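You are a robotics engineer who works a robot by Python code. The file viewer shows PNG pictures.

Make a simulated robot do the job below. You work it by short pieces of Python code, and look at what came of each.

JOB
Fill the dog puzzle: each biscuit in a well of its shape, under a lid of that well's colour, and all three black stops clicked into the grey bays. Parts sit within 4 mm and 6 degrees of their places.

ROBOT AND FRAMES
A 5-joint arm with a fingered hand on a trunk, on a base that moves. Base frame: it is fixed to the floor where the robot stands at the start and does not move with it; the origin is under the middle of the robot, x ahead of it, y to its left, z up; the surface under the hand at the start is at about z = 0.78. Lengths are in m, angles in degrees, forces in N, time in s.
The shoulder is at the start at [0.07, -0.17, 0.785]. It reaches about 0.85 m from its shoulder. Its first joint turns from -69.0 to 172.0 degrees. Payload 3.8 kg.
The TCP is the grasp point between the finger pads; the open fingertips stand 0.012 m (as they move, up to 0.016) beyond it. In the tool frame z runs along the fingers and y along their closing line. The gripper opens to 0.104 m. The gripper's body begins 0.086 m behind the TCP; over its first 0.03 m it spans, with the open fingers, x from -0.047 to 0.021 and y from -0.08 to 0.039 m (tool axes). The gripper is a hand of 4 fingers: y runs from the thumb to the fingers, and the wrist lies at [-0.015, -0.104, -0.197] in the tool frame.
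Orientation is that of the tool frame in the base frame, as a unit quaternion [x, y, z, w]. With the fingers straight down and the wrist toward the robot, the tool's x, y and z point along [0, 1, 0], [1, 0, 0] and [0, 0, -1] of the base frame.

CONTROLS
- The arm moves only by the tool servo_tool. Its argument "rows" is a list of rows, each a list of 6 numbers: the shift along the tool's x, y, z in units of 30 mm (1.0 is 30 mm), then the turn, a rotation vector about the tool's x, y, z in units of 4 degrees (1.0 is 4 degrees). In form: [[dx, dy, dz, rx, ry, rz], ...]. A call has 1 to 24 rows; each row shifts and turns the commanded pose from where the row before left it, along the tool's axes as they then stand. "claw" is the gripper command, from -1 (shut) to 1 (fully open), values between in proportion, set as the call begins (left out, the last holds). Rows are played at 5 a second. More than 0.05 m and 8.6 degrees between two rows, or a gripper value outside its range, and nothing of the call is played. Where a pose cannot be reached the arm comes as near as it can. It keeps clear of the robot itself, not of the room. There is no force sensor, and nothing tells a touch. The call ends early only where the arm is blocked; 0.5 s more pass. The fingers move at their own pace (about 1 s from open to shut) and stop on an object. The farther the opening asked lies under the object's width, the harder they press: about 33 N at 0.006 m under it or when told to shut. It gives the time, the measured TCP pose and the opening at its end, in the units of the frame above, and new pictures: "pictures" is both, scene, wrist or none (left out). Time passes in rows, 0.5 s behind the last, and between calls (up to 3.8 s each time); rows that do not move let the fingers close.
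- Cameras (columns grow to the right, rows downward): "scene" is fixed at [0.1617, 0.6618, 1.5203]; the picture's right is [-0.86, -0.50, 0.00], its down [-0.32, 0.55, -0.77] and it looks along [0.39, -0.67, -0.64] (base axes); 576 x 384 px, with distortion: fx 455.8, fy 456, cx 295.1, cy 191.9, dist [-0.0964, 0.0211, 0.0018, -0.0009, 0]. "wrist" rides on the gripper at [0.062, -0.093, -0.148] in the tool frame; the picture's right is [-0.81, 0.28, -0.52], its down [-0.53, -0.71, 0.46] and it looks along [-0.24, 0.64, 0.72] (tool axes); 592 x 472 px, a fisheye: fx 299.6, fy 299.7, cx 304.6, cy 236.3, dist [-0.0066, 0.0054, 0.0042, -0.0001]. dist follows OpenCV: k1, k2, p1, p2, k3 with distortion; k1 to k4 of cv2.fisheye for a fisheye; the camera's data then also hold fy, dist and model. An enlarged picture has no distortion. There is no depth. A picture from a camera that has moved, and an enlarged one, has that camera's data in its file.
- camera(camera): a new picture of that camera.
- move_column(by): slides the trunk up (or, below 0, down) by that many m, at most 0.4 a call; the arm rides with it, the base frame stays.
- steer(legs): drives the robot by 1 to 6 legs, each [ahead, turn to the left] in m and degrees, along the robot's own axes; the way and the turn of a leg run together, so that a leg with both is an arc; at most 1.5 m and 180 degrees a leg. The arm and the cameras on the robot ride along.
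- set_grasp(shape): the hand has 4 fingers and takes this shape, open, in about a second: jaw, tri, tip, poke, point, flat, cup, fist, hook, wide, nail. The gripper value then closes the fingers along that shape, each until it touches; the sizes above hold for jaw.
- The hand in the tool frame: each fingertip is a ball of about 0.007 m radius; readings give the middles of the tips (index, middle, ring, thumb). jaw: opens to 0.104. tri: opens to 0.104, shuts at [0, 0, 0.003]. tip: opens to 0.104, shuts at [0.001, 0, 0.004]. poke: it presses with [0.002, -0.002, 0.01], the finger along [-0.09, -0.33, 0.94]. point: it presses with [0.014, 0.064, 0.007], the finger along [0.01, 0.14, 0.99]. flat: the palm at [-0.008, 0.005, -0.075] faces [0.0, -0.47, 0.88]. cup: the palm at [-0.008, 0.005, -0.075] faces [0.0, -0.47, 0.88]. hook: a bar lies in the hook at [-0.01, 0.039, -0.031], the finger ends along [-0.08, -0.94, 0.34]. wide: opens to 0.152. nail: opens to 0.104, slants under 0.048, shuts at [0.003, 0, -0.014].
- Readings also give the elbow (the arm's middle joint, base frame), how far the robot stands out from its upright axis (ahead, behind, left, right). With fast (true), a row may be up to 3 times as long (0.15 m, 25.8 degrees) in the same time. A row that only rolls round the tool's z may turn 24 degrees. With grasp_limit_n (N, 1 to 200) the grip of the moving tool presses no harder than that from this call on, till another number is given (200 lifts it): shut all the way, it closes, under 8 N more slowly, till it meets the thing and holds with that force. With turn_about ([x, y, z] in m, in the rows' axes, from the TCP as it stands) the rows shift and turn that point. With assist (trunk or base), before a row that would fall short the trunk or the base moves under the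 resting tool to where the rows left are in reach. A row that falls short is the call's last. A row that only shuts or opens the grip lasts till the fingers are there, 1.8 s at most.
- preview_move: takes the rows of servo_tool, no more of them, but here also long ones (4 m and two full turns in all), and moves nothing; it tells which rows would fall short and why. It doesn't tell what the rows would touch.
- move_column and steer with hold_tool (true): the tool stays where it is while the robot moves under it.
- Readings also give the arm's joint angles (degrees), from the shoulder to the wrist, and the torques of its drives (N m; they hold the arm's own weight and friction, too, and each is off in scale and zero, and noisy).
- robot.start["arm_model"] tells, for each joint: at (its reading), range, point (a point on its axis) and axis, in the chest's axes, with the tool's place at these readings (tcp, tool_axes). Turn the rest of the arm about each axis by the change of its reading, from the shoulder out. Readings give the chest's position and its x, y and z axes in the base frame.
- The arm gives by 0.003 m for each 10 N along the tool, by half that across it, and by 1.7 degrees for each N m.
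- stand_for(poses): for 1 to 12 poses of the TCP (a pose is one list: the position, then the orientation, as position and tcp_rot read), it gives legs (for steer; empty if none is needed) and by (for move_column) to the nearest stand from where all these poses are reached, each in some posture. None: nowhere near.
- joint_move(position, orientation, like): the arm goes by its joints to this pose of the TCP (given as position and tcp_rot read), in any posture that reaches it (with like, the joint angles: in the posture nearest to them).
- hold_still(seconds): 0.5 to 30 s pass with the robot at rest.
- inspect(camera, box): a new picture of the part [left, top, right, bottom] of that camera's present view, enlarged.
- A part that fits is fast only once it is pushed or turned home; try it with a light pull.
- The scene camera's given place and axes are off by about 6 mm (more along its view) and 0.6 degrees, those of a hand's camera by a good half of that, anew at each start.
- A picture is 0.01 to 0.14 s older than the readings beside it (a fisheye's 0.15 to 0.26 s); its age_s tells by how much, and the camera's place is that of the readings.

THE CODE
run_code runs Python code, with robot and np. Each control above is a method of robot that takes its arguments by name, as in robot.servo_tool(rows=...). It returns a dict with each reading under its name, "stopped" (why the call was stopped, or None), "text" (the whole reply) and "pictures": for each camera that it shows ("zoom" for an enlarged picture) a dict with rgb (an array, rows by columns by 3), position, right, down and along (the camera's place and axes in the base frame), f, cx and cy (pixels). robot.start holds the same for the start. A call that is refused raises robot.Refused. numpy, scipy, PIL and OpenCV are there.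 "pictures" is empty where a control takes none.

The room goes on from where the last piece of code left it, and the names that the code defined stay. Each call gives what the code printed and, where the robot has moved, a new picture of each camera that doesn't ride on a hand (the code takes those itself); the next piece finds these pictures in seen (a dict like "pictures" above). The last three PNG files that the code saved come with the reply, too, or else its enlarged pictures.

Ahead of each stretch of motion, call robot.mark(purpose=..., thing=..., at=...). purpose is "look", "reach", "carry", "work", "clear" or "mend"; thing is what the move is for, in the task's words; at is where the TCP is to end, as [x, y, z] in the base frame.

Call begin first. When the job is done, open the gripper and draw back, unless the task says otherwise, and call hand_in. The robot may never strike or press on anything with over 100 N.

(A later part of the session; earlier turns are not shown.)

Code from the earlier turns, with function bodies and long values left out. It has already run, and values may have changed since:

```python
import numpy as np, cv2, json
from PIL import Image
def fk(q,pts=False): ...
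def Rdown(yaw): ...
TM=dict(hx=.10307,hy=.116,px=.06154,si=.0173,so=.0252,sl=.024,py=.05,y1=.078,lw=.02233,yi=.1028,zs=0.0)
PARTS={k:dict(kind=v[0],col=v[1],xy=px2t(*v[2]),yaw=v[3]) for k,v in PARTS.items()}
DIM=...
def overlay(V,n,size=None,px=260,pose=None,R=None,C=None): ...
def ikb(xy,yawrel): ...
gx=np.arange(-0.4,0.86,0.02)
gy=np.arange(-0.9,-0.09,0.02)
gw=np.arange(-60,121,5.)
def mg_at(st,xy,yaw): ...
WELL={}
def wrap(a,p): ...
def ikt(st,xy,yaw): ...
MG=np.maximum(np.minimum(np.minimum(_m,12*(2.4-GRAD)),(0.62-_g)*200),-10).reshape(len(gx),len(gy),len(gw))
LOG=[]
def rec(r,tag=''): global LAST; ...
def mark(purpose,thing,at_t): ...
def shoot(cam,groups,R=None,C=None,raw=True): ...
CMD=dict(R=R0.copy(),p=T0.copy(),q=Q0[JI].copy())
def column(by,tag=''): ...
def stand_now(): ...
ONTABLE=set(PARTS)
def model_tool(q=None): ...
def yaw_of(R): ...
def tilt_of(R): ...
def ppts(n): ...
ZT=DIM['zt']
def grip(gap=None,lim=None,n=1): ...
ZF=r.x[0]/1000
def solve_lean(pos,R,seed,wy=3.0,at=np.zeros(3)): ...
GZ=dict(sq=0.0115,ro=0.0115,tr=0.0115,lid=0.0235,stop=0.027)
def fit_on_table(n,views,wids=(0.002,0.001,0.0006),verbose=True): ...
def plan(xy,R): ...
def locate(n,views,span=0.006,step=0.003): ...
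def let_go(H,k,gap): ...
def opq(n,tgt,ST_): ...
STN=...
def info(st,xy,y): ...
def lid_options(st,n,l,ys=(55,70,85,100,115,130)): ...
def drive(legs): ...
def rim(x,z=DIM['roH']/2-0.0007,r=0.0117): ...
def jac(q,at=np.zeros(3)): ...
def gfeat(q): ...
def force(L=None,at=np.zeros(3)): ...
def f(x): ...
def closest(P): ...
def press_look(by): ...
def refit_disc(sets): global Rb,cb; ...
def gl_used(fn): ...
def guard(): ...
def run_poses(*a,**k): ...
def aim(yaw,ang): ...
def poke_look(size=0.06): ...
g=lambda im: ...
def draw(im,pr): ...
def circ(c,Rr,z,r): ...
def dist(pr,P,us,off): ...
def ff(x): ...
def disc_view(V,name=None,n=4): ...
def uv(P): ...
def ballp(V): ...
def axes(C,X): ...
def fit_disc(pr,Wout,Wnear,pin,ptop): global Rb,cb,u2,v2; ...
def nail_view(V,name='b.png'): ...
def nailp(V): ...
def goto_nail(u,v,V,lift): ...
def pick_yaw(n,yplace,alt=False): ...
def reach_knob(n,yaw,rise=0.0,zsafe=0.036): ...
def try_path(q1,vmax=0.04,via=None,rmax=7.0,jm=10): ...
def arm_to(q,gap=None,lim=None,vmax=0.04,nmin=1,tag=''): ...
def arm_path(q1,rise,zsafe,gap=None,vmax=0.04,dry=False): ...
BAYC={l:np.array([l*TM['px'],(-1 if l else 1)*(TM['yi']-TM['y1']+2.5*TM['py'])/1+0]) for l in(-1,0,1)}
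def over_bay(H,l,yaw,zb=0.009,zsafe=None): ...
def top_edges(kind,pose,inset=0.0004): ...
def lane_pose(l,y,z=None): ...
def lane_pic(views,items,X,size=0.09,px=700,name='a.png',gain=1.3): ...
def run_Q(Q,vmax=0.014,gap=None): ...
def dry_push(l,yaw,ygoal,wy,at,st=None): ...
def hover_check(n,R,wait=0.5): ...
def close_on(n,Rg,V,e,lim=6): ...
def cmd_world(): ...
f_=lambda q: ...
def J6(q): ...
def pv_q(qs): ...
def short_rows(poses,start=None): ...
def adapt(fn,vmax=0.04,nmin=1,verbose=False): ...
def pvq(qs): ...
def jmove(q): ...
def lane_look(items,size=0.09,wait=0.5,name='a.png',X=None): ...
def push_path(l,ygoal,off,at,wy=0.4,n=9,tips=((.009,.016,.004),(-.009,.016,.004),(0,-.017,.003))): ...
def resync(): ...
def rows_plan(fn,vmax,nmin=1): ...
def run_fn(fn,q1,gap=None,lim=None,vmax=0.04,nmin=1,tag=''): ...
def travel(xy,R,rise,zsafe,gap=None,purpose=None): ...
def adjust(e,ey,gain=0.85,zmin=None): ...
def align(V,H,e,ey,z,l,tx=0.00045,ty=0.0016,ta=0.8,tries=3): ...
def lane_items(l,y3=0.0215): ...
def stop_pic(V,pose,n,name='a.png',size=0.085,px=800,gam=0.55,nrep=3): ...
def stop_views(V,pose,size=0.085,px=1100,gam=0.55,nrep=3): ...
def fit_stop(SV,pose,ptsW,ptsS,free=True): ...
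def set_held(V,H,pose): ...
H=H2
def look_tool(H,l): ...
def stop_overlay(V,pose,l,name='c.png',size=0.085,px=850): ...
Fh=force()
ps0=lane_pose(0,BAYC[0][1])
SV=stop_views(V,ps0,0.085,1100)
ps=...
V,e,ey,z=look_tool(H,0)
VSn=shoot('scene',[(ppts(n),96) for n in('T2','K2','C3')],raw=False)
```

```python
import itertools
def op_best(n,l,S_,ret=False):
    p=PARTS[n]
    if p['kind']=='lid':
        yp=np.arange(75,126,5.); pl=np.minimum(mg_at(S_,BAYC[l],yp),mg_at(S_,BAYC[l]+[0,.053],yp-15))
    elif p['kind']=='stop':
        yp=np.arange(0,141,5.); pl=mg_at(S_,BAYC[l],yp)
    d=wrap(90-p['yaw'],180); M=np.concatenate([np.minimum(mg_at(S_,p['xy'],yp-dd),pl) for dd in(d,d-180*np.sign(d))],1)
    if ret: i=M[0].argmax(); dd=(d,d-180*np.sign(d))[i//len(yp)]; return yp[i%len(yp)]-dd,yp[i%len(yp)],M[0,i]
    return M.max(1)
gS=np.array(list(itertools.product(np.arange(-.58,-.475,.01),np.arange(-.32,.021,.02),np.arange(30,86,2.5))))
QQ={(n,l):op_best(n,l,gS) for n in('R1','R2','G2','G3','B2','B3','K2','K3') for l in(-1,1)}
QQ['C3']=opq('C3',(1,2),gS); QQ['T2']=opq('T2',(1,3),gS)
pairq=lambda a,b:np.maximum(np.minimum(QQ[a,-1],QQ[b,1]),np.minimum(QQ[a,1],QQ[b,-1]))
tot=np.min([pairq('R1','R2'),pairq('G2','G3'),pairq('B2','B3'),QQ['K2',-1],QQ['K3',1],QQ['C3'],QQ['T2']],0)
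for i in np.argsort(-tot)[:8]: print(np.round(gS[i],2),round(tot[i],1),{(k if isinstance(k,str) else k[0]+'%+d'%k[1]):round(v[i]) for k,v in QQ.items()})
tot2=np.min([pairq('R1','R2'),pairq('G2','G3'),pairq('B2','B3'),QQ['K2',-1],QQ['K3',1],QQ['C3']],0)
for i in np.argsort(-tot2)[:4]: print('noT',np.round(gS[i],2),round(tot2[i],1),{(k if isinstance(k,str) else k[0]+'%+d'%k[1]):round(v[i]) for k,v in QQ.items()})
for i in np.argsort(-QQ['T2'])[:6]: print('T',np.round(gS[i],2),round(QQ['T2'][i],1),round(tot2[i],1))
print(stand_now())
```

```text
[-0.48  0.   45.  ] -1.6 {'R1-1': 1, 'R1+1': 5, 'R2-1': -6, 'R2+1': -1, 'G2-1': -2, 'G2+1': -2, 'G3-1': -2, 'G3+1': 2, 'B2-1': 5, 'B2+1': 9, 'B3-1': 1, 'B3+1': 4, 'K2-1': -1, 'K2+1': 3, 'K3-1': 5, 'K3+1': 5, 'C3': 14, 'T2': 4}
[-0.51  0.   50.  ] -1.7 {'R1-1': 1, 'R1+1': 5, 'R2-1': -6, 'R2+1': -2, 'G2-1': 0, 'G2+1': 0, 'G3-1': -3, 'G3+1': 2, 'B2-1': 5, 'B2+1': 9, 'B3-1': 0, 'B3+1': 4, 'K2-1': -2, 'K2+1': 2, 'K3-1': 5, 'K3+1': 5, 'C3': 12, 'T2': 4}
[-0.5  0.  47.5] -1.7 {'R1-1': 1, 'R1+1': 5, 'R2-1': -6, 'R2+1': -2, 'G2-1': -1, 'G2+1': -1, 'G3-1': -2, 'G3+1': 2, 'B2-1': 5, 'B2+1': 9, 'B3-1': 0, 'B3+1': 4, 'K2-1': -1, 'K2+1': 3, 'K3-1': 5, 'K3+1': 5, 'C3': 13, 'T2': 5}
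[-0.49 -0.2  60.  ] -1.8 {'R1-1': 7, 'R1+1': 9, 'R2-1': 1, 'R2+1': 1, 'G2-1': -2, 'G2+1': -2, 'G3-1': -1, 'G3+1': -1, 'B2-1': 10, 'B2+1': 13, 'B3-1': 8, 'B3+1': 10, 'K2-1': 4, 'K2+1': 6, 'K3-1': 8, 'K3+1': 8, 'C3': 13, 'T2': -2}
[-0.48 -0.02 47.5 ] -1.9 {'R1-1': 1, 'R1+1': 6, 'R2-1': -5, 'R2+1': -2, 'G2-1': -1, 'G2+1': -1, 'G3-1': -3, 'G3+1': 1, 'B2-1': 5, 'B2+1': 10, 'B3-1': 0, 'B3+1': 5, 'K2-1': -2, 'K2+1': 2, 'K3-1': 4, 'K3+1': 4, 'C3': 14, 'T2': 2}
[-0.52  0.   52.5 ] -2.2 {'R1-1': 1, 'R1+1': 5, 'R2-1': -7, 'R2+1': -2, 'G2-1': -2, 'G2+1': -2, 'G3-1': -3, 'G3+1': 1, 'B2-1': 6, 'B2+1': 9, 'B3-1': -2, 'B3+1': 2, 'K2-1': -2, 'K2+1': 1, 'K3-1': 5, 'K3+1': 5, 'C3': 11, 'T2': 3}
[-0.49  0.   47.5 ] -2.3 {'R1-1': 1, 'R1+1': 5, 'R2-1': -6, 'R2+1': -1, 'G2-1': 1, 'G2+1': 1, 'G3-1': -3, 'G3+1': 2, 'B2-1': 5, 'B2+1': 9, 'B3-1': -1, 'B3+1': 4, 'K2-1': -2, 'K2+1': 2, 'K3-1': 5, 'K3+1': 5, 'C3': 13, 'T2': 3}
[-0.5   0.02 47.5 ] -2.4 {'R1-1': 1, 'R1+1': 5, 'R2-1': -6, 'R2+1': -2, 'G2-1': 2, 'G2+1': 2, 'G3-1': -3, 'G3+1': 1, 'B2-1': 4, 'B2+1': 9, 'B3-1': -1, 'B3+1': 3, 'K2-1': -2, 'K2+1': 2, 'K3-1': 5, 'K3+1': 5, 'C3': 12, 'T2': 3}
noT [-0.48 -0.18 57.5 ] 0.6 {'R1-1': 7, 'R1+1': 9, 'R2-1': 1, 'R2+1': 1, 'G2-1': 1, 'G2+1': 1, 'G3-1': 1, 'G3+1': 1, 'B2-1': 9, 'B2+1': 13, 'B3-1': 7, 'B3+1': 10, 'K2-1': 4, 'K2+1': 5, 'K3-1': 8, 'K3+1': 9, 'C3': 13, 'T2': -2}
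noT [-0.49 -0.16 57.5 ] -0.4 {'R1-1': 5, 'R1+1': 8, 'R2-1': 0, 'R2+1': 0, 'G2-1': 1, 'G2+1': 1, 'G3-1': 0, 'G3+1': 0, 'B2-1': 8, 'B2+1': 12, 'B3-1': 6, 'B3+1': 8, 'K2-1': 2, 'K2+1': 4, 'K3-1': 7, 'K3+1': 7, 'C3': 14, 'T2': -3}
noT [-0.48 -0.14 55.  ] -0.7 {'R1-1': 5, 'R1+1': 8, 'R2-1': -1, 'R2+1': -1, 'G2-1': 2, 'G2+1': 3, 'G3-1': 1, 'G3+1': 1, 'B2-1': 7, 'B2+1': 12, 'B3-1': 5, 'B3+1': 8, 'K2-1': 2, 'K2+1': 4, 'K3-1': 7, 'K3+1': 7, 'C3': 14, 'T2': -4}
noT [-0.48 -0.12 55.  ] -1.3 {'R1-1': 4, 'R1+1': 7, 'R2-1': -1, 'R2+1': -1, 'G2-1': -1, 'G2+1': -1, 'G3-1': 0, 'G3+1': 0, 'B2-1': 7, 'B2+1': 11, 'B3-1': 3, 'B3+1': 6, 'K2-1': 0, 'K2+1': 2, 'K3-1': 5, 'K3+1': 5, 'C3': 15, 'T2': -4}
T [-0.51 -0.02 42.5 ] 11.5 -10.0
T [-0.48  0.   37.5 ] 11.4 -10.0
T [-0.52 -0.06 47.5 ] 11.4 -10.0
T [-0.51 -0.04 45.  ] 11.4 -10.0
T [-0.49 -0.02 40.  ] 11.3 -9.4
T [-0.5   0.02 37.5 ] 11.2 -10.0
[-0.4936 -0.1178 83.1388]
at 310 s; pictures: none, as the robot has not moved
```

```python
st=stand_now(); S1=st[None]
print('here',{(n,l):round(op_best(n,l,S1)[0]) for n in('R1','R2','G2','G3','B2','B3','K2','K3') for l in(-1,1)})
gS=np.array(list(itertools.product(np.arange(-.55,-.479,.01),np.arange(-.30,.041,.02),np.arange(30,91,2.5))))
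QQ={(n,l):op_best(n,l,gS) for n in('R1','R2','G2','G3','B2','B3','K2','K3') for l in(-1,1)}
QQ['C3']=opq('C3',(1,2),gS); QQ['T2']=opq('T2',(1,3),gS)
res=[]
for r,g_,b in itertools.product((('R1','R2'),('R2','R1')),(('G2','G3'),('G3','G2')),(('B2','B3'),('B3','B2'))):
    seq=[(r[0],-1),(g_[0],-1),(b[0],-1),('K2',-1),'T2',(b[1],1),(r[1],1),(g_[1],1),('K3',1)]
    def seg(a,b): 
        m=np.min([QQ[k] for k in seq[a:b]],0); i=m.argmax(); return m[i],gS[i]
    for i in range(1,9):
        s=[seg(0,i),seg(i,9)]; res.append((2,min(x[0] for x in s),seq,(i,),[x[1] for x in s]))
        for j in range(i+1,9):
            s=[seg(0,i),seg(i,j),seg(j,9)]; res.append((3,min(x[0] for x in s),seq,(i,j),[x[1] for x in s]))
for k in(2,3):
    for x in sorted([x for x in res if x[0]==k],key=lambda x:-x[1])[:7]: print(k,round(x[1],1),[s if isinstance(s,str) else s[0] for s in x[2]],x[3],np.round(x[4],2).tolist())
for k in QQ: i=QQ[k].argmax(); print(k,round(QQ[k][i],1),np.round(gS[i],2))
```

```text
here {('R1', -1): -2, ('R1', 1): 0, ('R2', -1): -10, ('R2', 1): -10, ('G2', -1): 2, ('G2', 1): 5, ('G3', -1): -10, ('G3', 1): -10, ('B2', -1): 3, ('B2', 1): 8, ('B3', -1): -10, ('B3', 1): -10, ('K2', -1): -10, ('K2', 1): -10, ('K3', -1): 0, ('K3', 1): 0}
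2 3.0 ['R2', 'G3', 'B3', 'K2', 'T2', 'B2', 'R1', 'G2', 'K3'] (4,) [[-0.5, -0.3, 65.0], [-0.5, 0.04, 47.5]]
2 2.3 ['R2', 'G3', 'B2', 'K2', 'T2', 'B3', 'R1', 'G2', 'K3'] (4,) [[-0.5, -0.3, 65.0], [-0.49, 0.02, 47.5]]
2 2.2 ['R1', 'G3', 'B2', 'K2', 'T2', 'B3', 'R2', 'G2', 'K3'] (5,) [[-0.52, -0.1, 47.5], [-0.49, -0.3, 75.0]]
2 2.2 ['R1', 'G3', 'B2', 'K2', 'T2', 'B3', 'R2', 'G2', 'K3'] (6,) [[-0.52, -0.1, 47.5], [-0.49, -0.3, 75.0]]
2 2.2 ['R1', 'G3', 'B3', 'K2', 'T2', 'B2', 'R2', 'G2', 'K3'] (5,) [[-0.52, -0.1, 47.5], [-0.49, -0.3, 75.0]]
2 2.2 ['R1', 'G3', 'B3', 'K2', 'T2', 'B2', 'R2', 'G2', 'K3'] (6,) [[-0.52, -0.1, 47.5], [-0.49, -0.3, 75.0]]
2 2.2 ['R2', 'G2', 'B2', 'K2', 'T2', 'B3', 'R1', 'G3', 'K3'] (2,) [[-0.49, -0.3, 75.0], [-0.55, -0.1, 50.0]]
3 6.4 ['R1', 'G3', 'B2', 'K2', 'T2', 'B3', 'R2', 'G2', 'K3'] (5, 7) [[-0.52, -0.1, 47.5], [-0.48, -0.26, 55.0], [-0.48, -0.3, 77.5]]
3 6.4 ['R1', 'G3', 'B2', 'K2', 'T2', 'B3', 'R2', 'G2', 'K3'] (6, 7) [[-0.52, -0.1, 47.5], [-0.48, -0.26, 55.0], [-0.48, -0.3, 77.5]]
3 6.4 ['R1', 'G3', 'B3', 'K2', 'T2', 'B2', 'R2', 'G2', 'K3'] (5, 7) [[-0.52, -0.1, 47.5], [-0.48, -0.26, 55.0], [-0.48, -0.3, 77.5]]
3 6.4 ['R1', 'G3', 'B3', 'K2', 'T2', 'B2', 'R2', 'G2', 'K3'] (6, 7) [[-0.52, -0.1, 47.5], [-0.48, -0.26, 55.0], [-0.48, -0.3, 77.5]]
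3 6.0 ['R1', 'G2', 'B2', 'K2', 'T2', 'B3', 'R2', 'G3', 'K3'] (2, 5) [[-0.48, -0.3, 77.5], [-0.55, -0.1, 50.0], [-0.48, -0.3, 60.0]]
3 6.0 ['R1', 'G2', 'B2', 'K2', 'T2', 'B3', 'R2', 'G3', 'K3'] (2, 6) [[-0.48, -0.3, 77.5], [-0.55, -0.1, 50.0], [-0.48, -0.3, 60.0]]
3 6.0 ['R1', 'G2', 'B2', 'K2', 'T2', 'B3', 'R2', 'G3', 'K3'] (3, 5) [[-0.48, -0.3, 77.5], [-0.55, -0.1, 50.0], [-0.48, -0.3, 60.0]]
('R1', -1) 10.6 [-0.54 -0.16 50.  ]
('R1', 1) 10.8 [-0.51 -0.04 40.  ]
('R2', -1) 4.8 [-0.5 -0.3 65. ]
('R2', 1) 6.5 [-0.48 -0.26 55.  ]
('G2', -1) 11.2 [-0.48 -0.26 77.5 ]
('G2', 1) 11.9 [-0.48 -0.26 77.5 ]
('G3', -1) 13.8 [-0.55 -0.02 32.5 ]
('G3', 1) 14.7 [-0.53  0.04 32.5 ]
('B2', -1) 13.9 [-0.55 -0.14 45.  ]
('B2', 1) 14.0 [-0.55 -0.08 40.  ]
('B3', -1) 14.0 [-0.55 -0.3  65.  ]
('B3', 1) 14.9 [-0.54  0.02 35.  ]
('K2', -1) 14.4 [-0.55 -0.22 55.  ]
('K2', 1) 14.5 [-0.49 -0.02 35.  ]
('K3', -1) 13.0 [-0.55  0.   35.  ]
('K3', 1) 13.0 [-0.55 -0.28 65.  ]
C3 15.6 [-0.48 -0.2  65.  ]
T2 11.5 [-0.51 -0.02 42.5 ]
at 310 s; pictures: none, as the robot has not moved
```

```python
def op_best(n,l,S_,ret=False):
    p=PARTS[n]
    if p['kind']=='lid':
        yp=np.arange(30,131,5.); pl=np.minimum(mg_at(S_,BAYC[l],yp),mg_at(S_,BAYC[l]+[0,.053],yp-10))
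    elif p['kind']=='stop':
        yp=np.arange(0,141,5.); pl=mg_at(S_,BAYC[l],yp)
    d=wrap(90-p['yaw'],180); M=np.concatenate([np.minimum(mg_at(S_,p['xy'],yp-dd),pl) for dd in(d,d-180*np.sign(d))],1)
    if ret: i=M[0].argmax(); dd=(d,d-180*np.sign(d))[i//len(yp)]; return round(yp[i%len(yp)]-dd),yp[i%len(yp)],round(M[0,i],1)
    return M.max(1)
QQ={(n,l):op_best(n,l,gS) for n in('R1','R2','G2','G3','B2','B3','K2','K3') for l in(-1,1)}
QQ['C3']=opq('C3',(1,2),gS); QQ['T2']=opq('T2',(1,3),gS)
res=[]
for r,g_,b in itertools.product((('R1','R2'),('R2','R1')),(('G2','G3'),('G3','G2')),(('B2','B3'),('B3','B2'))):
    seq=[(r[0],-1),(g_[0],-1),(b[0],-1),('K2',-1),'T2',(b[1],1),(r[1],1),(g_[1],1),('K3',1)]
    def seg(a,b): 
        m=np.min([QQ[k] for k in seq[a:b]],0); i=m.argmax(); return m[i],gS[i]
    s=[seg(0,9)]; res.append((1,s[0][0],seq,(),[s[0][1]]))
    for i in range(1,9):
        s=[seg(0,i),seg(i,9)]; res.append((2,min(x[0] for x in s),seq,(i,),[x[1] for x in s]))
for k in(1,2):
    for x in sorted([x for x in res if x[0]==k],key=lambda x:-x[1])[:7]: print(k,round(x[1],1),[s if isinstance(s,str) else s[0] for s in x[2]],x[3],np.round(x[4],2).tolist())
print('here',{(n,l):op_best(n,l,S1,True) for n in('R1','R2','G2','G3','B2','B3','K2','K3') for l in(-1,)})
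```

```text
1 5.7 ['R1', 'G3', 'B2', 'K2', 'T2', 'B3', 'R2', 'G2', 'K3'] () [[-0.48, -0.06, 40.0]]
1 5.7 ['R1', 'G3', 'B3', 'K2', 'T2', 'B2', 'R2', 'G2', 'K3'] () [[-0.48, -0.06, 40.0]]
1 3.2 ['R1', 'G2', 'B2', 'K2', 'T2', 'B3', 'R2', 'G3', 'K3'] () [[-0.52, -0.14, 52.5]]
1 3.2 ['R1', 'G2', 'B3', 'K2', 'T2', 'B2', 'R2', 'G3', 'K3'] () [[-0.52, -0.14, 52.5]]
1 2.7 ['R2', 'G3', 'B2', 'K2', 'T2', 'B3', 'R1', 'G2', 'K3'] () [[-0.51, -0.14, 50.0]]
1 2.7 ['R2', 'G3', 'B3', 'K2', 'T2', 'B2', 'R1', 'G2', 'K3'] () [[-0.51, -0.14, 50.0]]
1 1.8 ['R2', 'G2', 'B2', 'K2', 'T2', 'B3', 'R1', 'G3', 'K3'] () [[-0.51, -0.16, 52.5]]
2 7.7 ['R2', 'G2', 'B2', 'K2', 'T2', 'B3', 'R1', 'G3', 'K3'] (2,) [[-0.5, -0.28, 80.0], [-0.55, -0.1, 50.0]]
2 7.7 ['R2', 'G2', 'B2', 'K2', 'T2', 'B3', 'R1', 'G3', 'K3'] (3,) [[-0.5, -0.28, 80.0], [-0.55, -0.1, 50.0]]
2 7.7 ['R2', 'G2', 'B3', 'K2', 'T2', 'B2', 'R1', 'G3', 'K3'] (2,) [[-0.5, -0.28, 80.0], [-0.55, -0.1, 50.0]]
2 6.6 ['R2', 'G2', 'B2', 'K2', 'T2', 'B3', 'R1', 'G3', 'K3'] (1,) [[-0.5, -0.28, 80.0], [-0.54, -0.02, 45.0]]
2 6.5 ['R1', 'G3', 'B2', 'K2', 'T2', 'B3', 'R2', 'G2', 'K3'] (4,) [[-0.52, -0.22, 57.5], [-0.48, -0.06, 45.0]]
2 6.5 ['R1', 'G3', 'B3', 'K2', 'T2', 'B2', 'R2', 'G2', 'K3'] (4,) [[-0.52, -0.22, 57.5], [-0.48, -0.06, 45.0]]
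2 6.4 ['R2', 'G3', 'B2', 'K2', 'T2', 'B3', 'R1', 'G2', 'K3'] (1,) [[-0.5, -0.28, 80.0], [-0.48, -0.06, 40.0]]
here {('R1', -1): (32, np.float64(115.0), np.float64(-2.5)), ('R2', -1): (78, np.float64(30.0), np.float64(-10.0)), ('G2', -1): (125, np.float64(95.0), np.float64(3.3)), ('G3', -1): (-43, np.float64(30.0), np.float64(-10.0)), ('B2', -1): (83, np.float64(100.0), np.float64(3.5)), ('B3', -1): (27, np.float64(90.0), np.float64(-10.0)), ('K2', -1): (36, np.float64(125.0), np.float64(-10.0)), ('K3', -1): (98, np.float64(100.0), np.float64(-0.4))}
at 310 s; pictures: none, as the robot has not moved
```

```python
gS=np.array(list(itertools.product(np.arange(-.50,-.479,.005),np.arange(-.12,.001,.01),np.arange(34,50,1.))))
seq=[('R1',-1),('G3',-1),('B3',-1),('K2',-1),('B2',1),('R2',1),('G2',1),('K3',1)]
M=np.array([op_best(n,l,gS) for n,l in seq]+[opq('C3',(1,2),gS),opq('T2',(1,3),gS)]); tot=M.min(0)
for i in np.argsort(-tot)[:8]: print(np.round(gS[i],3),np.round(M[:,i]))
sD=gS[tot.argmax()]
for n,l in seq:
    y1,y2,m=op_best(n,l,sD[None],True); print(n,m,info(sD,PARTS[n]['xy'],y1),' ->',info(sD,BAYC[l],y2))
for y in(-8,0,8,112,120): print('T2',info(sD,PARTS['T2']['xy'],y),' ->',info(sD,WELL[1,3]['c'],y))
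for y in(10,25,45,70,88): print('C3',info(sD,PARTS['C3']['xy'],y),' ->',info(sD,WELL[1,2]['c'],y))
```

```text
[-0.48 -0.06 41.  ] [ 6.  6.  7.  6. 13.  6.  6.  9.  6.  7.]
[-0.485 -0.07  42.   ] [ 6.  6.  8.  6. 13.  6.  6. 10.  6.  6.]
[-0.48 -0.07 42.  ] [ 6.  6.  7.  6. 13.  6.  6.  9.  7.  7.]
[-0.5  -0.11 48.  ] [ 6.  6.  8.  7. 13.  6.  5. 10. 11.  7.]
[-0.5  -0.12 49.  ] [ 6.  6.  8.  6. 13.  5.  5. 10. 11.  6.]
[-0.48 -0.05 40.  ] [ 5.  5.  7.  6. 13.  6.  5.  9.  6.  7.]
[-0.485 -0.07  43.   ] [ 6.  5.  7.  6. 13.  5.  5.  9.  9.  9.]
[-0.5 -0.1 48. ] [ 6.  5.  7.  6. 13.  5.  7.  9. 12.  9.]
R1 5.8   22.0 q=[-60, 115, 98, -20, 131] g=0.399 grad=0.4 m=6  ->  105.0 q=[-60, 107, 119, 5, 52] g=0.417 grad=0.8 m=6
G3 5.8   32.0 q=[-49, 51, 88, -5, 58] g=0.589 grad=0.9 m=17  ->  105.0 q=[-60, 107, 119, 5, 52] g=0.417 grad=0.8 m=6
B3 7.5   27.0 q=[-47, 52, 107, -28, 63] g=0.543 grad=1.7 m=19  ->   90.0 q=[-59, 100, 123, -6, 59] g=0.420 grad=0.9 m=7
K2 6.3   11.0 q=[-44, 55, 89, -21, 78] g=0.567 grad=1.7 m=22  ->  100.0 q=[-60, 105, 121, 2, 54] g=0.418 grad=0.8 m=6
B2 13.0   38.0 q=[-53, 87, 94, -6, 89] g=0.460 grad=0.8 m=13  ->   55.0 q=[-52, 104, 115, -17, 93] g=0.395 grad=0.8 m=14
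R2 6.5   88.0 q=[-56, 104, 53, 64, 65] g=0.322 grad=1.8 m=10  ->   40.0 q=[-53, 107, 121, -31, 108] g=0.390 grad=0.7 m=13
G2 5.6   70.0 q=[-44, 126, 88, 23, 104] g=0.252 grad=1.7 m=21  ->   40.0 q=[-53, 107, 121, -31, 108] g=0.390 grad=0.7 m=13
K3 9.0   48.0 q=[-57, 49, 104, -8, 44] g=0.565 grad=0.7 m=9  ->   50.0 q=[-52, 104, 117, -22, 97] g=0.394 grad=0.8 m=14
T2   -8.0 q=[-58, 78, 101, -39, 120] g=0.496 grad=1.0 m=8  ->   -8.0 q=[-85, 153, 119, -62, -164] g=0.470 grad=0.0 m=-99
T2    0.0 q=[-51, 70, 96, -31, 103] g=0.516 grad=1.4 m=15  ->    0.0 q=[-85, 153, 119, -61, -170] g=0.469 grad=0.0 m=-99
T2    8.0 q=[-49, 67, 92, -23, 93] g=0.527 grad=1.2 m=17  ->    8.0 q=[-83, 152, 119, -60, -177] g=0.464 grad=53.2 m=-99
T2  112.0 q=[-69, 100, 65, 60, 35] g=0.424 grad=0.9 m=-3  ->  112.0 q=[-48, 124, 101, 33, 67] g=0.311 grad=1.6 m=18
T2  120.0 q=[-72, 103, 63, 64, 30] g=0.419 grad=0.9 m=-6  ->  120.0 q=[-48, 127, 98, 39, 62] g=0.301 grad=1.8 m=18
C3   10.0 q=[-63, 108, 115, -44, 134] g=0.430 grad=0.3 m=3  ->   10.0 q=[-97, 164, 103, -59, -167] g=0.543 grad=0.0 m=-99
C3   25.0 q=[-55, 95, 112, -31, 108] g=0.432 grad=0.7 m=11  ->   25.0 q=[-75, 155, 115, -48, 169] g=0.428 grad=1.9 m=-9
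C3   45.0 q=[-53, 92, 104, -12, 89] g=0.439 grad=0.8 m=13  ->   45.0 q=[-51, 136, 124, -30, 133] g=0.320 grad=0.6 m=11
C3   70.0 q=[-55, 97, 96, 12, 73] g=0.430 grad=0.8 m=11  ->   70.0 q=[-43, 128, 118, -6, 106] g=0.292 grad=1.3 m=19
C3   88.0 q=[-57, 102, 90, 27, 63] g=0.414 grad=0.8 m=9  ->   88.0 q=[-40, 128, 112, 12, 93] g=0.269 grad=1.8 m=19
at 310 s; pictures: none, as the robot has not moved
```

```python
st=stand_now()
for fw in(0,0.015,0.03):
  gS=np.array([[st[0]+fw*np.cos(np.radians(65)),st[1]+fw*np.sin(np.radians(65)),h] for h in(45,47,48,49,50,52)])
  M=np.array([op_best(n,l,gS) for n,l in seq]+[opq('C3',(1,2),gS),opq('T2',(1,3),gS)])
  for i in range(len(gS)): print(np.round(gS[i],3),np.round(M[:,i]))
print([(L['t'],L['robot x, y, heading']) for i,L in enumerate(LOG) if L['tag']=='steer' or (i+1<len(LOG) and LOG[i+1]['tag']=='steer') or LOG[i-1]['tag']=='steer'])
```

```text
[-0.494 -0.118 45.   ] [ 9.  9. 11. 10. 13.  6.  1. 11. -0. -1.]
[-0.494 -0.118 47.   ] [ 8.  8.  9.  8. 13.  6.  1. 10.  7.  6.]
[-0.494 -0.118 48.   ] [ 7.  6.  8.  7. 13.  6.  3. 10. 10.  5.]
[-0.494 -0.118 49.   ] [ 6.  5.  8.  6. 13.  7.  6.  9. 11.  2.]
[-0.494 -0.118 50.   ] [ 6.  5.  7.  5. 13.  6.  6.  8. 13. -1.]
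[-0.494 -0.118 52.   ] [ 5.  3.  6.  3. 13.  6.  4.  7. 13. -3.]
[-0.487 -0.104 45.   ] [ 7.  7.  9.  8. 13.  7.  5. 10.  6.  5.]
[-0.487 -0.104 47.   ] [ 6.  6.  7.  6. 13.  7.  2.  9. 10.  5.]
[-0.487 -0.104 48.   ] [ 6.  4.  7.  5. 13.  7.  5.  9. 12.  1.]
[-0.487 -0.104 49.   ] [ 5.  4.  6.  4. 13.  7.  7.  7. 13. -2.]
[-0.487 -0.104 50.   ] [ 4.  3.  6.  3. 13.  7.  7.  7. 13. -4.]
[-0.487 -0.104 52.   ] [ 4.  1.  4.  1. 13.  7.  7.  7. 14. -4.]
[-0.481 -0.091 45.   ] [ 6.  5.  8.  6. 13.  8.  4.  8.  9.  7.]
[-0.481 -0.091 47.   ] [ 5.  4.  6.  4. 13.  8.  4.  8. 12.  2.]
[-0.481 -0.091 48.   ] [ 5.  2.  5.  3. 13.  8.  8.  7. 13. -1.]
[-0.481 -0.091 49.   ] [ 4.  2.  5.  2. 13.  7.  8.  7. 14. -3.]
[-0.481 -0.091 50.   ] [ 4.  1.  4.  1. 13.  7.  6.  6. 14. -5.]
[-0.481 -0.091 52.   ] [ 3. -0.  3. -1. 13.  7.  6.  6. 15. -5.]
[(14.0, [-0.003, 0.0018, -0.0]), (19.9, [-0.0148, -0.3043, 86.5]), (20.7, [-0.0148, -0.3043, 86.6]), (89.9, [-0.0148, -0.3043, 86.5]), (93.6, [0.1023, 0.0751, 73.8]), (94.8, [0.1023, 0.0751, 73.8])]
at 310 s; pictures: none, as the robot has not moved
```

```python
for y in(30,40,50,60,70,80): print('G2',info(np.r_[st[:2],47.5],PARTS['G2']['xy'],y+30.4),' ->',info(np.r_[st[:2],47.5],BAYC[1],y))
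mark('clear','black stop',V['pt']+[0,0,0.035])
grip(0.025,6); column(0.035)
mark('reach','red lid',np.r_[PARTS['R1']['xy'],ZT+GZ['lid']])
V=drive([[0,47.5-st[2]]])
```

```text
G2   60.4 q=[-48, 125, 89, 11, 115] g=0.289 grad=1.2 m=18  ->   30.0 q=[-60, 117, 121, -43, 132] g=0.395 grad=0.3 m=6
G2   70.4 q=[-46, 124, 85, 21, 107] g=0.264 grad=1.6 m=20  ->   40.0 q=[-55, 110, 119, -34, 116] g=0.391 grad=0.6 m=11
G2   80.4 q=[-29, 144, 38, 86, 122] g=-0.129 grad=2.0 m=3  ->   50.0 q=[-53, 106, 116, -25, 104] g=0.393 grad=0.8 m=13
G2   90.4 q=[-41, 127, 75, 46, 95] g=0.188 grad=3.2 m=20  ->   60.0 q=[-52, 104, 113, -15, 95] g=0.395 grad=0.8 m=14
G2  100.4 q=[-31, 137, 56, 78, 99] g=-0.002 grad=37.3 m=-99  ->   70.0 q=[-52, 105, 109, -5, 87] g=0.394 grad=0.9 m=14
G2  110.4 q=[-38, 131, 66, 69, 83] g=0.120 grad=46.9 m=-99  ->   80.0 q=[-52, 106, 106, 4, 80] g=0.391 grad=0.9 m=14
grip: t 311.1 gap 0.0223 tips [[0.0093, 0.0188, 0.0034], [-0.0082, 0.0201, 0.0039], [-0.025, -0.0077, -0.0555], [-0.0006, -0.0215, 0.0037]] None
steer None 314.5
stand [-0.4937 -0.1182 46.6579]
vs commanded (chest frame): mm [ 0.9 -0.4  0.8] deg [ 0.16 -0.01 -0.09] dq [ 0.1 -0.1 -0.2  0.3 -0. ]
cam fit wrist n 701 tray 585 ['B3', 'G3', 'K2', 'K3', 'R2'] res 0.108 shift [-0.9  -0.72  0.47 -0.02 -0.21  0.13] sd [0.22 0.14 0.27 0.04 0.04 0.02]
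tool [  18.  -256.1   56.3] yaw 71.35 tilt [ 0.1  -0.11] | vs model [ 0.5 -0.2  1.6] [ 0.1  -0.1   0.05] | vs reading [-0.5 -0.6  0.8]
at 316 s; pictures: scene, 1743_zoom.png, 1744_zoom.png, 1745_zoom.png
```

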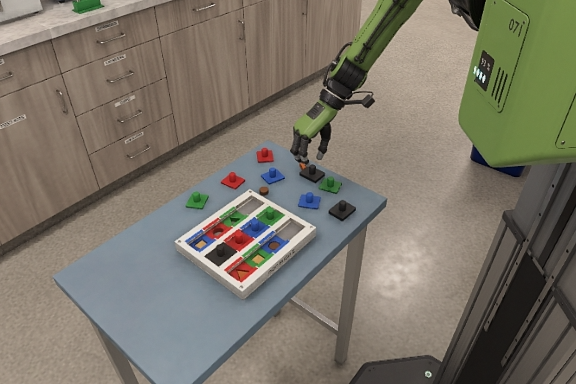

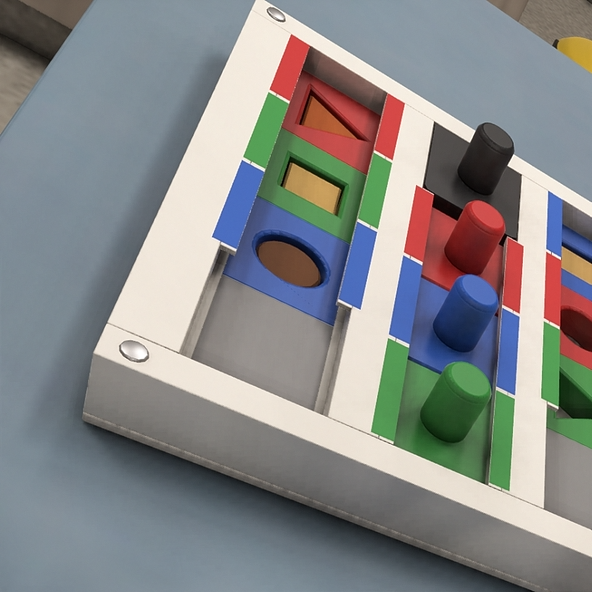

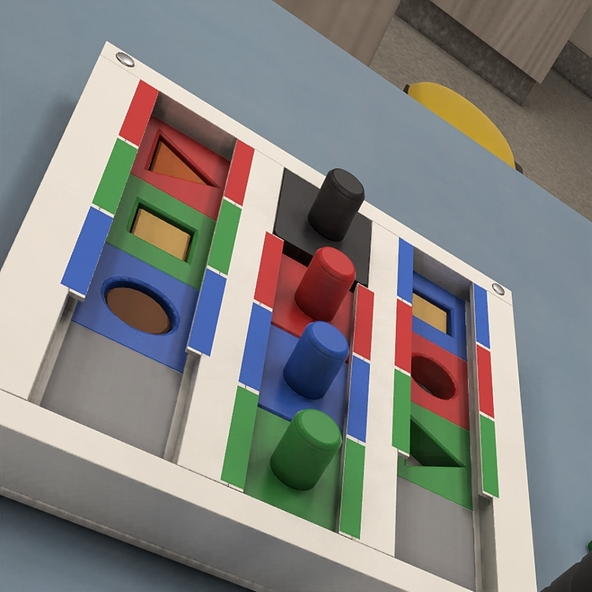

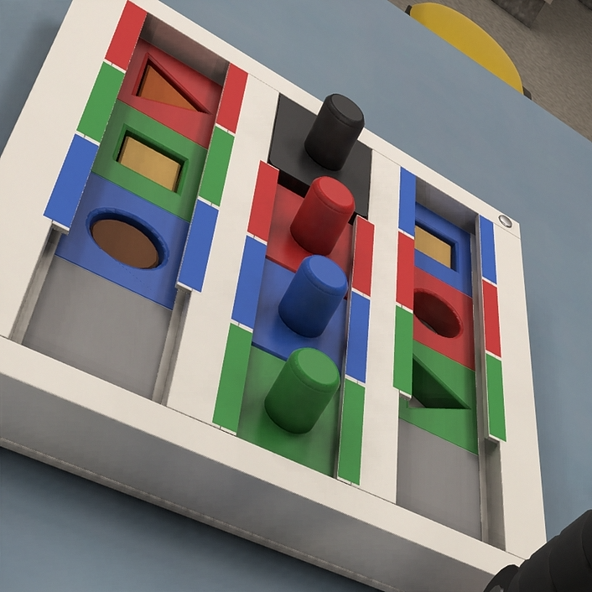

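```python
KNOBS=[(0,.0213,ZF+DIM['lidK']),(0,-.0282,ZF+DIM['lidK']),(0,-.0778,ZF+DIM['lidK']),(0,.0758,.0214)]
def obstacles(skip=None):
    O=[(np.array(k[:2]),DIM['kr'],k[2]) for k in KNOBS]
    for n in ONTABLE|({'T2'} if PARTS['T2'].get('lane') is None and PARTS['T2'].get('held') is None else set()):
        p=PARTS[n]
        if n!=skip: O.append((p['xy'],DIM['kr'],ZT+DIM[p['kind']+'K']) if p['kind'] in('lid','stop') else (p['xy'],.016,ZT+.011))
    return O
def moving_pts(H=None):
    P=[np.array([[.009,.02,.0115],[-.009,.02,.0115],[0,-.021,.0105],[.016,.024,.005],[-.016,.024,.005],[0,-.029,.003],[-.028,.03,-.012]])]
    if H is not None:
        k=PARTS[H['n']]['kind']; a,b=(DIM[k+'L']/2,DIM[k+'W']/2) if k in('lid','stop') else (.014,.014)
        P.append(np.array([[x,y,0] for x in np.linspace(-a,a,6) for y in np.linspace(-b,b,5)])@H['R'].T+H['t'])
    return np.vstack(P)
def need_lift(q1,H=None,m=0.008,skip=None):
    qa=CMD['q']; Pt=moving_pts(H); need=-1
    for s in np.linspace(0,1,41):
        Rq,pq=model_tool(qa+(q1-qa)*s); P=Pt@Rq.T+pq
        for c,r,zt in obstacles(skip):
            k=np.linalg.norm(P[:,:2]-c,axis=1)<r+m
            if k.any(): need=max(need,zt+m-P[k,2].min())
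        k=(np.abs(P[:,0])<TM['hx']+m)&(np.abs(P[:,1])<TM['hy']+m)
        if k.any(): need=max(need,0.007-P[k,2].min())
        if s>.1: need=max(need,ZT+.018-P[:,2].min())
    return need
HELD=[None]
def travel(xy,R,rise,zsafe,gap=None,purpose=None):
    q,z=plan(xy,R); H=HELD[0]
    if z<zsafe or H is not None:
        if gap is not None: grip(gap)
        column(max(zsafe-z,rise,need_lift(q,H)))
        if purpose: mark(*purpose)
    else:
        if purpose: mark(*purpose)
        if rise>0:
            Ra,A=model_tool(); Q=[CMD['q'].copy()]
            for u in np.linspace(0,1,5)[1:]: Q.append(solve_lean(A+[0,0,rise*u],Ra,Q[-1],wy=0.6))
            lean=np.degrees(np.arccos(-model_tool(Q[-1])[0][2,2])); s=np.linspace(0,1,5); qa=CMD['q']; CMD['q']=Q[-1]; nl=need_lift(q); CMD['q']=qa
            QS=rows_plan(lambda u:np.array([np.interp(u,s,np.array(Q)[:,j]) for j in range(5)]),0.02) if lean<13 and nl<0.003 else None
            if QS is not None: run_poses([fk(u) for u in QS],Q[-1],gap)
            else:
                if gap is not None: grip(gap)
                column(max(rise,need_lift(q)))
        elif gap is not None: grip(gap)
    q,z=plan(xy,R); nl=need_lift(q,H)
    if nl>0.003: column(nl); q,z=plan(xy,R)
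    jmove(q); return z
THUMB=np.array([0,-.0166,.003])
def push_thumb(l,ygoal,off,knob,wy=0.3,n=13,q0=None,dry=None):
    """the thumb goes round behind the knob and pushes it toward +Y"""
    Rm,pm=model_tool(q0); t0=pm+Rm@THUMB; k0=np.r_[knob,0]-off; k0[2]=t0[2]; k0[0]=l*TM['px']-off[0]; d0=(k0-t0)[:2]; r0=np.linalg.norm(d0); a0=np.arctan2(d0[1],d0[0])
    Q=[CMD['q'].copy() if q0 is None else q0]; Rg=Rdown(yaw_of(Rm)); dz=0; tips=np.array([(.009,.016,.004),(-.009,.016,.004),(0,-.017,.003)])
    for s in np.linspace(0,1,n)[1:]:
        w=min(1,s*2.5); a=a0+(np.pi/2-a0)*w; r=r0+(.0158-r0)*w; k=k0.copy(); k[1]+=(ygoal-off[1]-k0[1])*s; p=k-r*np.array([np.cos(a),np.sin(a),0])
        for _ in range(2):
            q=solve_lean(p+[0,0,dz],Rg,Q[-1],wy=wy,at=THUMB); Rq,pq=model_tool(q); dz+=max(0,0.0092-((tips@Rq.T+pq)[:,2].min()+off[2]))
        Q.append(q)
    Q=np.array(Q); R1,pe=model_tool(Q[-1]); kt=R1.T@(k-pe)
    print('push: yaw %.1f -> %.1f'%(yaw_of(Rm),yaw_of(R1)),'tilt',np.round(tilt_of(R1),1),'q',np.round(Q[-1]),'rise %.1f'%(dz*1000),'knob in tool',np.round(kt*1000,1)); return Q
st=stand_now()
for n in('R1','G3','B3','K2'): lid_options(st,n,-1,ys=(80,90,100,110,120))
```

```text
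R1   27.2 q=[-60, 114, 96, -18, 131] g=0.399 grad=0.4 m=6  ->  110.0 q=[-58, 110, 119, 6, 56] g=0.402 grad=0.9 m=8
   R1   37.2 q=[-55, 110, 94, -10, 118] g=0.388 grad=0.7 m=11  ->  120.0 q=[-59, 115, 116, 14, 51] g=0.398 grad=0.9 m=7
   G3   26.7 q=[-40, 40, 82, -10, 55] g=0.635 grad=1.7 m=26  ->  100.0 q=[-57, 106, 122, -1, 61] g=0.404 grad=0.9 m=9
   G3   36.7 q=[-48, 49, 90, -8, 57] g=0.591 grad=1.0 m=18  ->  110.0 q=[-58, 110, 119, 6, 56] g=0.402 grad=0.9 m=8
   G3   46.7 q=[-53, 56, 92, -2, 56] g=0.568 grad=0.7 m=13  ->  120.0 q=[-59, 115, 116, 14, 51] g=0.398 grad=0.9 m=7
   B3   27.4 q=[-45, 49, 109, -34, 64] g=0.540 grad=2.8 m=21  ->   90.0 q=[-56, 102, 125, -10, 66] g=0.405 grad=0.9 m=10
   B3   37.4 q=[-50, 59, 111, -28, 66] g=0.518 grad=1.4 m=16  ->  100.0 q=[-57, 106, 122, -1, 61] g=0.404 grad=0.9 m=9
   B3   47.4 q=[-53, 65, 110, -19, 65] g=0.510 grad=1.0 m=13  ->  110.0 q=[-58, 110, 119, 6, 56] g=0.402 grad=0.9 m=8
   B3   57.4 q=[-56, 71, 108, -11, 62] g=0.504 grad=0.8 m=10  ->  120.0 q=[-59, 115, 116, 14, 51] g=0.398 grad=0.9 m=7
   K2   -9.5 q=[-44, 55, 101, -48, 99] g=0.543 grad=28.6 m=22  ->   80.0 q=[-55, 98, 128, -19, 71] g=0.403 grad=1.0 m=11
   K2   10.5 q=[-39, 48, 86, -25, 74] g=0.593 grad=4.2 m=27  ->  100.0 q=[-57, 106, 122, -1, 61] g=0.404 grad=0.9 m=9
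   K2   20.5 q=[-45, 56, 90, -19, 76] g=0.566 grad=1.5 m=21  ->  110.0 q=[-58, 110, 119, 6, 56] g=0.402 grad=0.9 m=8
   K2   30.5 q=[-49, 60, 90, -11, 73] g=0.553 grad=1.0 m=17  ->  120.0 q=[-59, 115, 116, 14, 51] g=0.398 grad=0.9 m=7
at 316 s; pictures: none, as the robot has not moved
```

```python
for l,ys in((-1,(100,110,120)),(1,(35,45,55,70))):
  for y in ys:
    print(l,info(st,BAYC[l],y),info(st,BAYC[l]+[0,.053],y))
    for wy in(.15,.4): dry_push(l,y,-.0225-.0158,wy,THUMB)
```

```text
-1  100.0 q=[-57, 106, 122, -1, 61] g=0.404 grad=0.9 m=9  100.0 q=[-49, 117, 127, -4, 74] g=0.347 grad=1.3 m=17
  yaw 100 wy 0.15 -> 25.4 tilt [-1.4 -2.6] q [-17.  24. 136. -85.  35.]
  yaw 100 wy 0.40 -> 46.0 tilt [ -5.9 -12.8] q [-20.  23. 137. -77.  12.]
-1  110.0 q=[-58, 110, 119, 6, 56] g=0.402 grad=0.9 m=8  110.0 q=[-50, 120, 124, 5, 69] g=0.344 grad=1.3 m=16
  yaw 110 wy 0.15 -> -174.9 tilt [ 15.4 -14.9] q [-65. 143. 119.  11.   3.]
  yaw 110 wy 0.40 -> -175.6 tilt [ 14.8 -15.8] q [-65. 143. 119.   9.   4.]
-1  120.0 q=[-59, 115, 116, 13, 52] g=0.398 grad=0.9 m=7  120.0 q=[-50, 124, 121, 13, 63] g=0.338 grad=1.4 m=16
  yaw 120 wy 0.15 -> -178.3 tilt [  8.6 -12.3] q [-65. 146. 115.  18.  13.]
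  yaw 120 wy 0.40 -> -178.3 tilt [  8.6 -12.3] q [-65. 146. 115.  18.  13.]
1   35.0 q=[-57, 116, 121, -38, 125] g=0.387 grad=0.4 m=9   35.0 q=[-60, 133, 120, -40, 143] g=0.373 grad=0.1 m=6
  yaw 35 wy 0.15 -> 31.1 tilt [-0.2  0. ] q [-64. 135. 119. -43. 148.]
  yaw 35 wy 0.40 -> 32.5 tilt [-0.8  0.2] q [-63. 135. 119. -42. 147.]
1   45.0 q=[-53, 110, 118, -29, 111] g=0.386 grad=0.7 m=13   45.0 q=[-54, 126, 120, -31, 127] g=0.354 grad=0.5 m=12
  yaw 45 wy 0.15 -> 32.4 tilt [-0.6  0.2] q [-63. 134. 119. -41. 146.]
  yaw 45 wy 0.40 -> 37.2 tilt [-2.7  0.7] q [-62. 134. 118. -37. 142.]
1   55.0 q=[-52, 107, 115, -20, 100] g=0.388 grad=0.8 m=14   55.0 q=[-50, 121, 118, -22, 114] g=0.346 grad=0.8 m=16
  yaw 55 wy 0.15 -> 32.9 tilt [-1.   0.3] q [-63. 135. 118. -40. 146.]
  yaw 55 wy 0.40 -> 41.6 tilt [-4.9  1.2] q [-62. 135. 116. -33. 138.]
1   70.0 q=[-51, 107, 110, -5, 88] g=0.387 grad=0.9 m=15   70.0 q=[-48, 118, 113, -8, 100] g=0.340 grad=1.0 m=18
  yaw 70 wy 0.15 -> 34.3 tilt [-1.6  0.4] q [-63. 135. 117. -38. 145.]
  yaw 70 wy 0.40 -> 49.5 tilt [-8.1  1.4] q [-62. 136. 113. -26. 131.]
at 316 s; pictures: none, as the robot has not moved
```

```python
import time
print({n:(np.round(PARTS[n]['xy']*1000,1).tolist(),round(PARTS[n]['yaw'],1)) for n in sorted(ONTABLE|{'T2'})})
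print(KNOBS,HELD,BAYC)
r=robot.camera(camera='scene'); from PIL import Image
Image.fromarray(r['pictures']['scene']['rgb']).resize((1152,768),Image.LANCZOS).save('s.png')
```

```text
{'B2': ([115.6, -214.3], np.float64(-107.1)), 'B3': ([-20.7, -198.0], np.float64(-152.6)), 'C3': ([90.7, -153.5], np.float64(0.0)), 'G2': ([192.5, -20.4], np.float64(-60.4)), 'G3': ([-23.3, -281.1], np.float64(-163.3)), 'K2': ([41.8, -288.0], np.float64(0.5)), 'K3': ([-102.2, -222.2], np.float64(-92.1)), 'R1': ([181.7, -132.7], np.float64(-172.8)), 'R2': ([194.2, -268.4], np.float64(-42.0)), 'T2': ([77.3, -298.5], np.float64(120.5))}
[(0, 0.0213, np.float64(0.016457884650216324)), (0, -0.0282, np.float64(0.016457884650216324)), (0, -0.0778, np.float64(0.016457884650216324)), (0, 0.0758, 0.0214)] [None] {-1: array([-0.0621, -0.0757]), 0: array([0.    , 0.0757]), 1: array([ 0.0621, -0.0757])}
at 316 s; pictures: s.png
```

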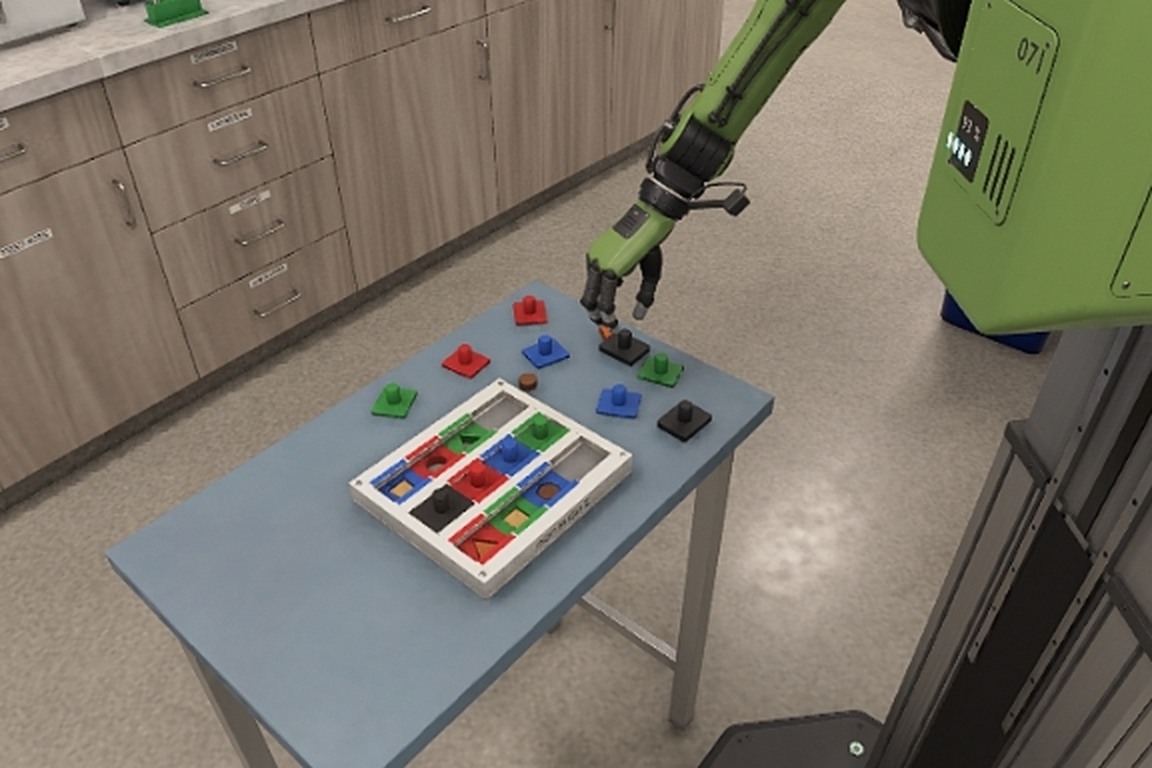

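```python
st=stand_now(); print(st)
for yaw in (0,10,20,30,45,60,75,90,105,120,135):
    print(info(st,BAYC[-1],yaw),' | ',info(st,BAYC[-1]+[0,.053],yaw))
print()
for n in ('R1','R2','G2','G3','B2','B3','K2','K3'):
    d=wrap(90-PARTS[n]['yaw'],180)
    ok=[y for y in range(-60,181,5) if ikt(st,PARTS[n]['xy'],y)[2][0]>2]
    print(n,'d %.1f'%d,'pick yaws',ok[0] if ok else None,ok[-1] if ok else None,len(ok))
```

```text
[-0.4937 -0.1182 46.6579]
   0.0 q=[-5, 30, 153, -125, 56] g=0.299 grad=4.1 m=-99  |     0.0 q=[24, 24, 158, -155, 41] g=0.203 grad=0.5 m=-99
  10.0 q=[-84, 152, 145, -86, -174] g=0.401 grad=7.1 m=-99  |    10.0 q=[-85, 158, 143, -84, -169] g=0.410 grad=0.1 m=-99
  20.0 q=[-80, 145, 140, -78, 170] g=0.408 grad=7.6 m=-14  |    20.0 q=[-79, 159, 143, -78, -178] g=0.395 grad=0.2 m=-99
  30.0 q=[-60, 120, 148, -69, 134] g=0.346 grad=0.6 m=-4  |    30.0 q=[-77, 156, 137, -72, 171] g=0.404 grad=5.0 m=-11
  45.0 q=[-53, 101, 143, -54, 102] g=0.361 grad=1.2 m=1  |    45.0 q=[-54, 132, 146, -57, 133] g=0.322 grad=0.6 m=-2
  60.0 q=[-53, 95, 136, -38, 84] g=0.386 grad=1.2 m=8  |    60.0 q=[-49, 119, 142, -43, 109] g=0.327 grad=1.1 m=2
  75.0 q=[-54, 97, 130, -23, 74] g=0.400 grad=1.1 m=12  |    75.0 q=[-49, 114, 136, -28, 92] g=0.341 grad=1.2 m=8
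  90.0 q=[-56, 102, 125, -10, 66] g=0.405 grad=0.9 m=10  |    90.0 q=[-49, 115, 130, -13, 81] g=0.348 grad=1.2 m=14
 105.0 q=[-57, 108, 120, 2, 59] g=0.403 grad=0.9 m=9  |   105.0 q=[-49, 119, 125, 0, 72] g=0.346 grad=1.3 m=17
 120.0 q=[-59, 115, 116, 13, 52] g=0.398 grad=0.9 m=7  |   120.0 q=[-50, 124, 121, 13, 63] g=0.338 grad=1.4 m=16
 135.0 q=[-61, 122, 112, 23, 44] g=0.393 grad=1.0 m=5  |   135.0 q=[-50, 130, 117, 25, 55] g=0.325 grad=1.7 m=16

R1 d 82.8 pick yaws 25 150 21
R2 d -48.0 pick yaws 10 125 24
G2 d -29.6 pick yaws 35 95 13
G3 d 73.3 pick yaws -60 80 20
B2 d 17.1 pick yaws 10 120 23
B3 d 62.6 pick yaws -50 95 25
K2 d 89.5 pick yaws -55 90 26
K3 d 2.1 pick yaws 40 75 8
at 316 s; pictures: none, as the robot has not moved
```

```python
YS=np.arange(20,141,5.)
def push_table(S,l):
    a=ikt(S,np.tile(BAYC[l],(len(YS),1)),YS); b=ikt(S,np.tile(BAYC[l]+[0,.053],(len(YS),1)),YS)
    out={}
    for i,y0 in enumerate(YS):
        if a[2][i]<2: continue
        best=None
        for j,y1 in enumerate(YS):
            if b[2][j]<2 or abs(y1-y0)>35 or abs(a[0][i]-b[0][j]).max()>45: continue
            dg=abs(a[1][i]-b[1][j]); c=abs(y1-y0)+max(0,dg-0.004)*1500
            if best is None or c<best[0]: best=(round(c),y1,round(float(a[1][i]-b[1][j])*1000),round(float(min(a[2][i],b[2][j]))))
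        if best: out[y0]=best
    return out
def lid_eval(S,n,l,PT):
    p=PARTS[n]; d=wrap(90-p['yaw'],180); res=[]
    for dd in(d,d-180*np.sign(d)):
        ys=np.array(sorted(PT))
        if not len(ys): continue
        m=mg_at(np.array([S]),p['xy'],ys-dd)[0]
        for y,mm in zip(ys,m):
            if mm>2: res.append((PT[y][0],round(y-dd),y,PT[y][1],PT[y][2],round(min(mm,PT[y][3]))))
    return min(res) if res else None
for h in (46.66,55,60,65,70,75,80,85):
    S=np.array([st[0],st[1],h]); PT=push_table(S,-1)
    print(h,{n:lid_eval(S,n,-1,PT) for n in('R1','R2','G3','G2','B3','B2')},'K2',op_best('K2',-1,S[None],True))
```

```text
46.66 {'R1': (80, 22, np.float64(105.0), np.float64(105.0), 57, 3), 'R2': (63, 98, np.float64(50.0), np.float64(80.0), 26, 3), 'G3': (80, 32, np.float64(105.0), np.float64(105.0), 57, 2), 'G2': None, 'B3': (63, -13, np.float64(50.0), np.float64(80.0), 26, 3), 'B2': (63, 33, np.float64(50.0), np.float64(80.0), 26, 3)} K2 (21, np.float64(110.0), np.float64(8.4))
55 {'R1': (52, 32, np.float64(115.0), np.float64(115.0), 39, 2), 'R2': (85, 78, np.float64(30.0), np.float64(65.0), 38, 8), 'G3': None, 'G2': (78, 100, np.float64(70.0), np.float64(80.0), 49, 4), 'B3': (52, 52, np.float64(115.0), np.float64(115.0), 39, 2), 'B2': (52, 98, np.float64(115.0), np.float64(115.0), 39, 2)} K2 (36, np.float64(125.0), np.float64(0.8))
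60 {'R1': (45, 22, np.float64(105.0), np.float64(105.0), 34, 2), 'R2': (61, 103, np.float64(55.0), np.float64(35.0), 31, 3), 'G3': None, 'G2': (51, 95, np.float64(65.0), np.float64(35.0), 18, 7), 'B3': None, 'B2': (45, 88, np.float64(105.0), np.float64(105.0), 34, 2)} K2 (91, np.float64(0.0), np.float64(0.1))
65 {'R1': (40, 17, np.float64(100.0), np.float64(100.0), 31, 2), 'R2': (183, 98, np.float64(50.0), np.float64(50.0), 126, 3), 'G3': None, 'G2': (39, 115, np.float64(85.0), np.float64(50.0), 6, 6), 'B3': None, 'B2': (39, 68, np.float64(85.0), np.float64(50.0), 6, 6)} K2 (51, np.float64(140.0), np.float64(-6.7))
70 {'R1': (25, 12, np.float64(95.0), np.float64(70.0), 3, 3), 'R2': None, 'G3': None, 'G2': (10, 95, np.float64(65.0), np.float64(55.0), -1, 11), 'B3': None, 'B2': (10, 48, np.float64(65.0), np.float64(55.0), -1, 3)} K2 (51, np.float64(140.0), np.float64(-9.9))
75 {'R1': (15, 17, np.float64(100.0), np.float64(85.0), 3, 2), 'R2': None, 'G3': None, 'G2': (10, 105, np.float64(75.0), np.float64(65.0), 0, 9), 'B3': None, 'B2': (10, 58, np.float64(75.0), np.float64(65.0), 0, 4)} K2 (51, np.float64(140.0), np.float64(-10.0))
80 {'R1': None, 'R2': None, 'G3': None, 'G2': (10, 120, np.float64(90.0), np.float64(80.0), 0, 5), 'B3': None, 'B2': (10, 73, np.float64(90.0), np.float64(80.0), 0, 7)} K2 (-89, np.float64(0.0), np.float64(-10.0))
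85 {'R1': None, 'R2': None, 'G3': None, 'G2': (8, 120, np.float64(90.0), np.float64(85.0), 6, 5), 'B3': None, 'B2': (8, 73, np.float64(90.0), np.float64(85.0), 6, 8)} K2 (-89, np.float64(0.0), np.float64(-10.0))
at 316 s; pictures: none, as the robot has not moved
```

```python
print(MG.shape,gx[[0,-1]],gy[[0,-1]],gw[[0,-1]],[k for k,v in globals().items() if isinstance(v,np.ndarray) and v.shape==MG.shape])
t0_=time.time()
_xx,_yy=np.meshgrid(gx,gy,indexing='ij'); GGRID=np.zeros(MG.shape); Q1GRID=np.zeros(MG.shape+(5,))
for k_,w_ in enumerate(gw):
    q_,g_,m_=ikb(np.c_[_xx.ravel(),_yy.ravel()],np.full(_xx.size,float(w_)))
    GGRID[:,:,k_]=g_.reshape(_xx.shape); Q1GRID[:,:,k_]=q_.reshape(_xx.shape+(5,))
print(time.time()-t0_)
```

```text
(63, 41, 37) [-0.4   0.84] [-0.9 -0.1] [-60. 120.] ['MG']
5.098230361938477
at 316 s; pictures: none, as the robot has not moved
```

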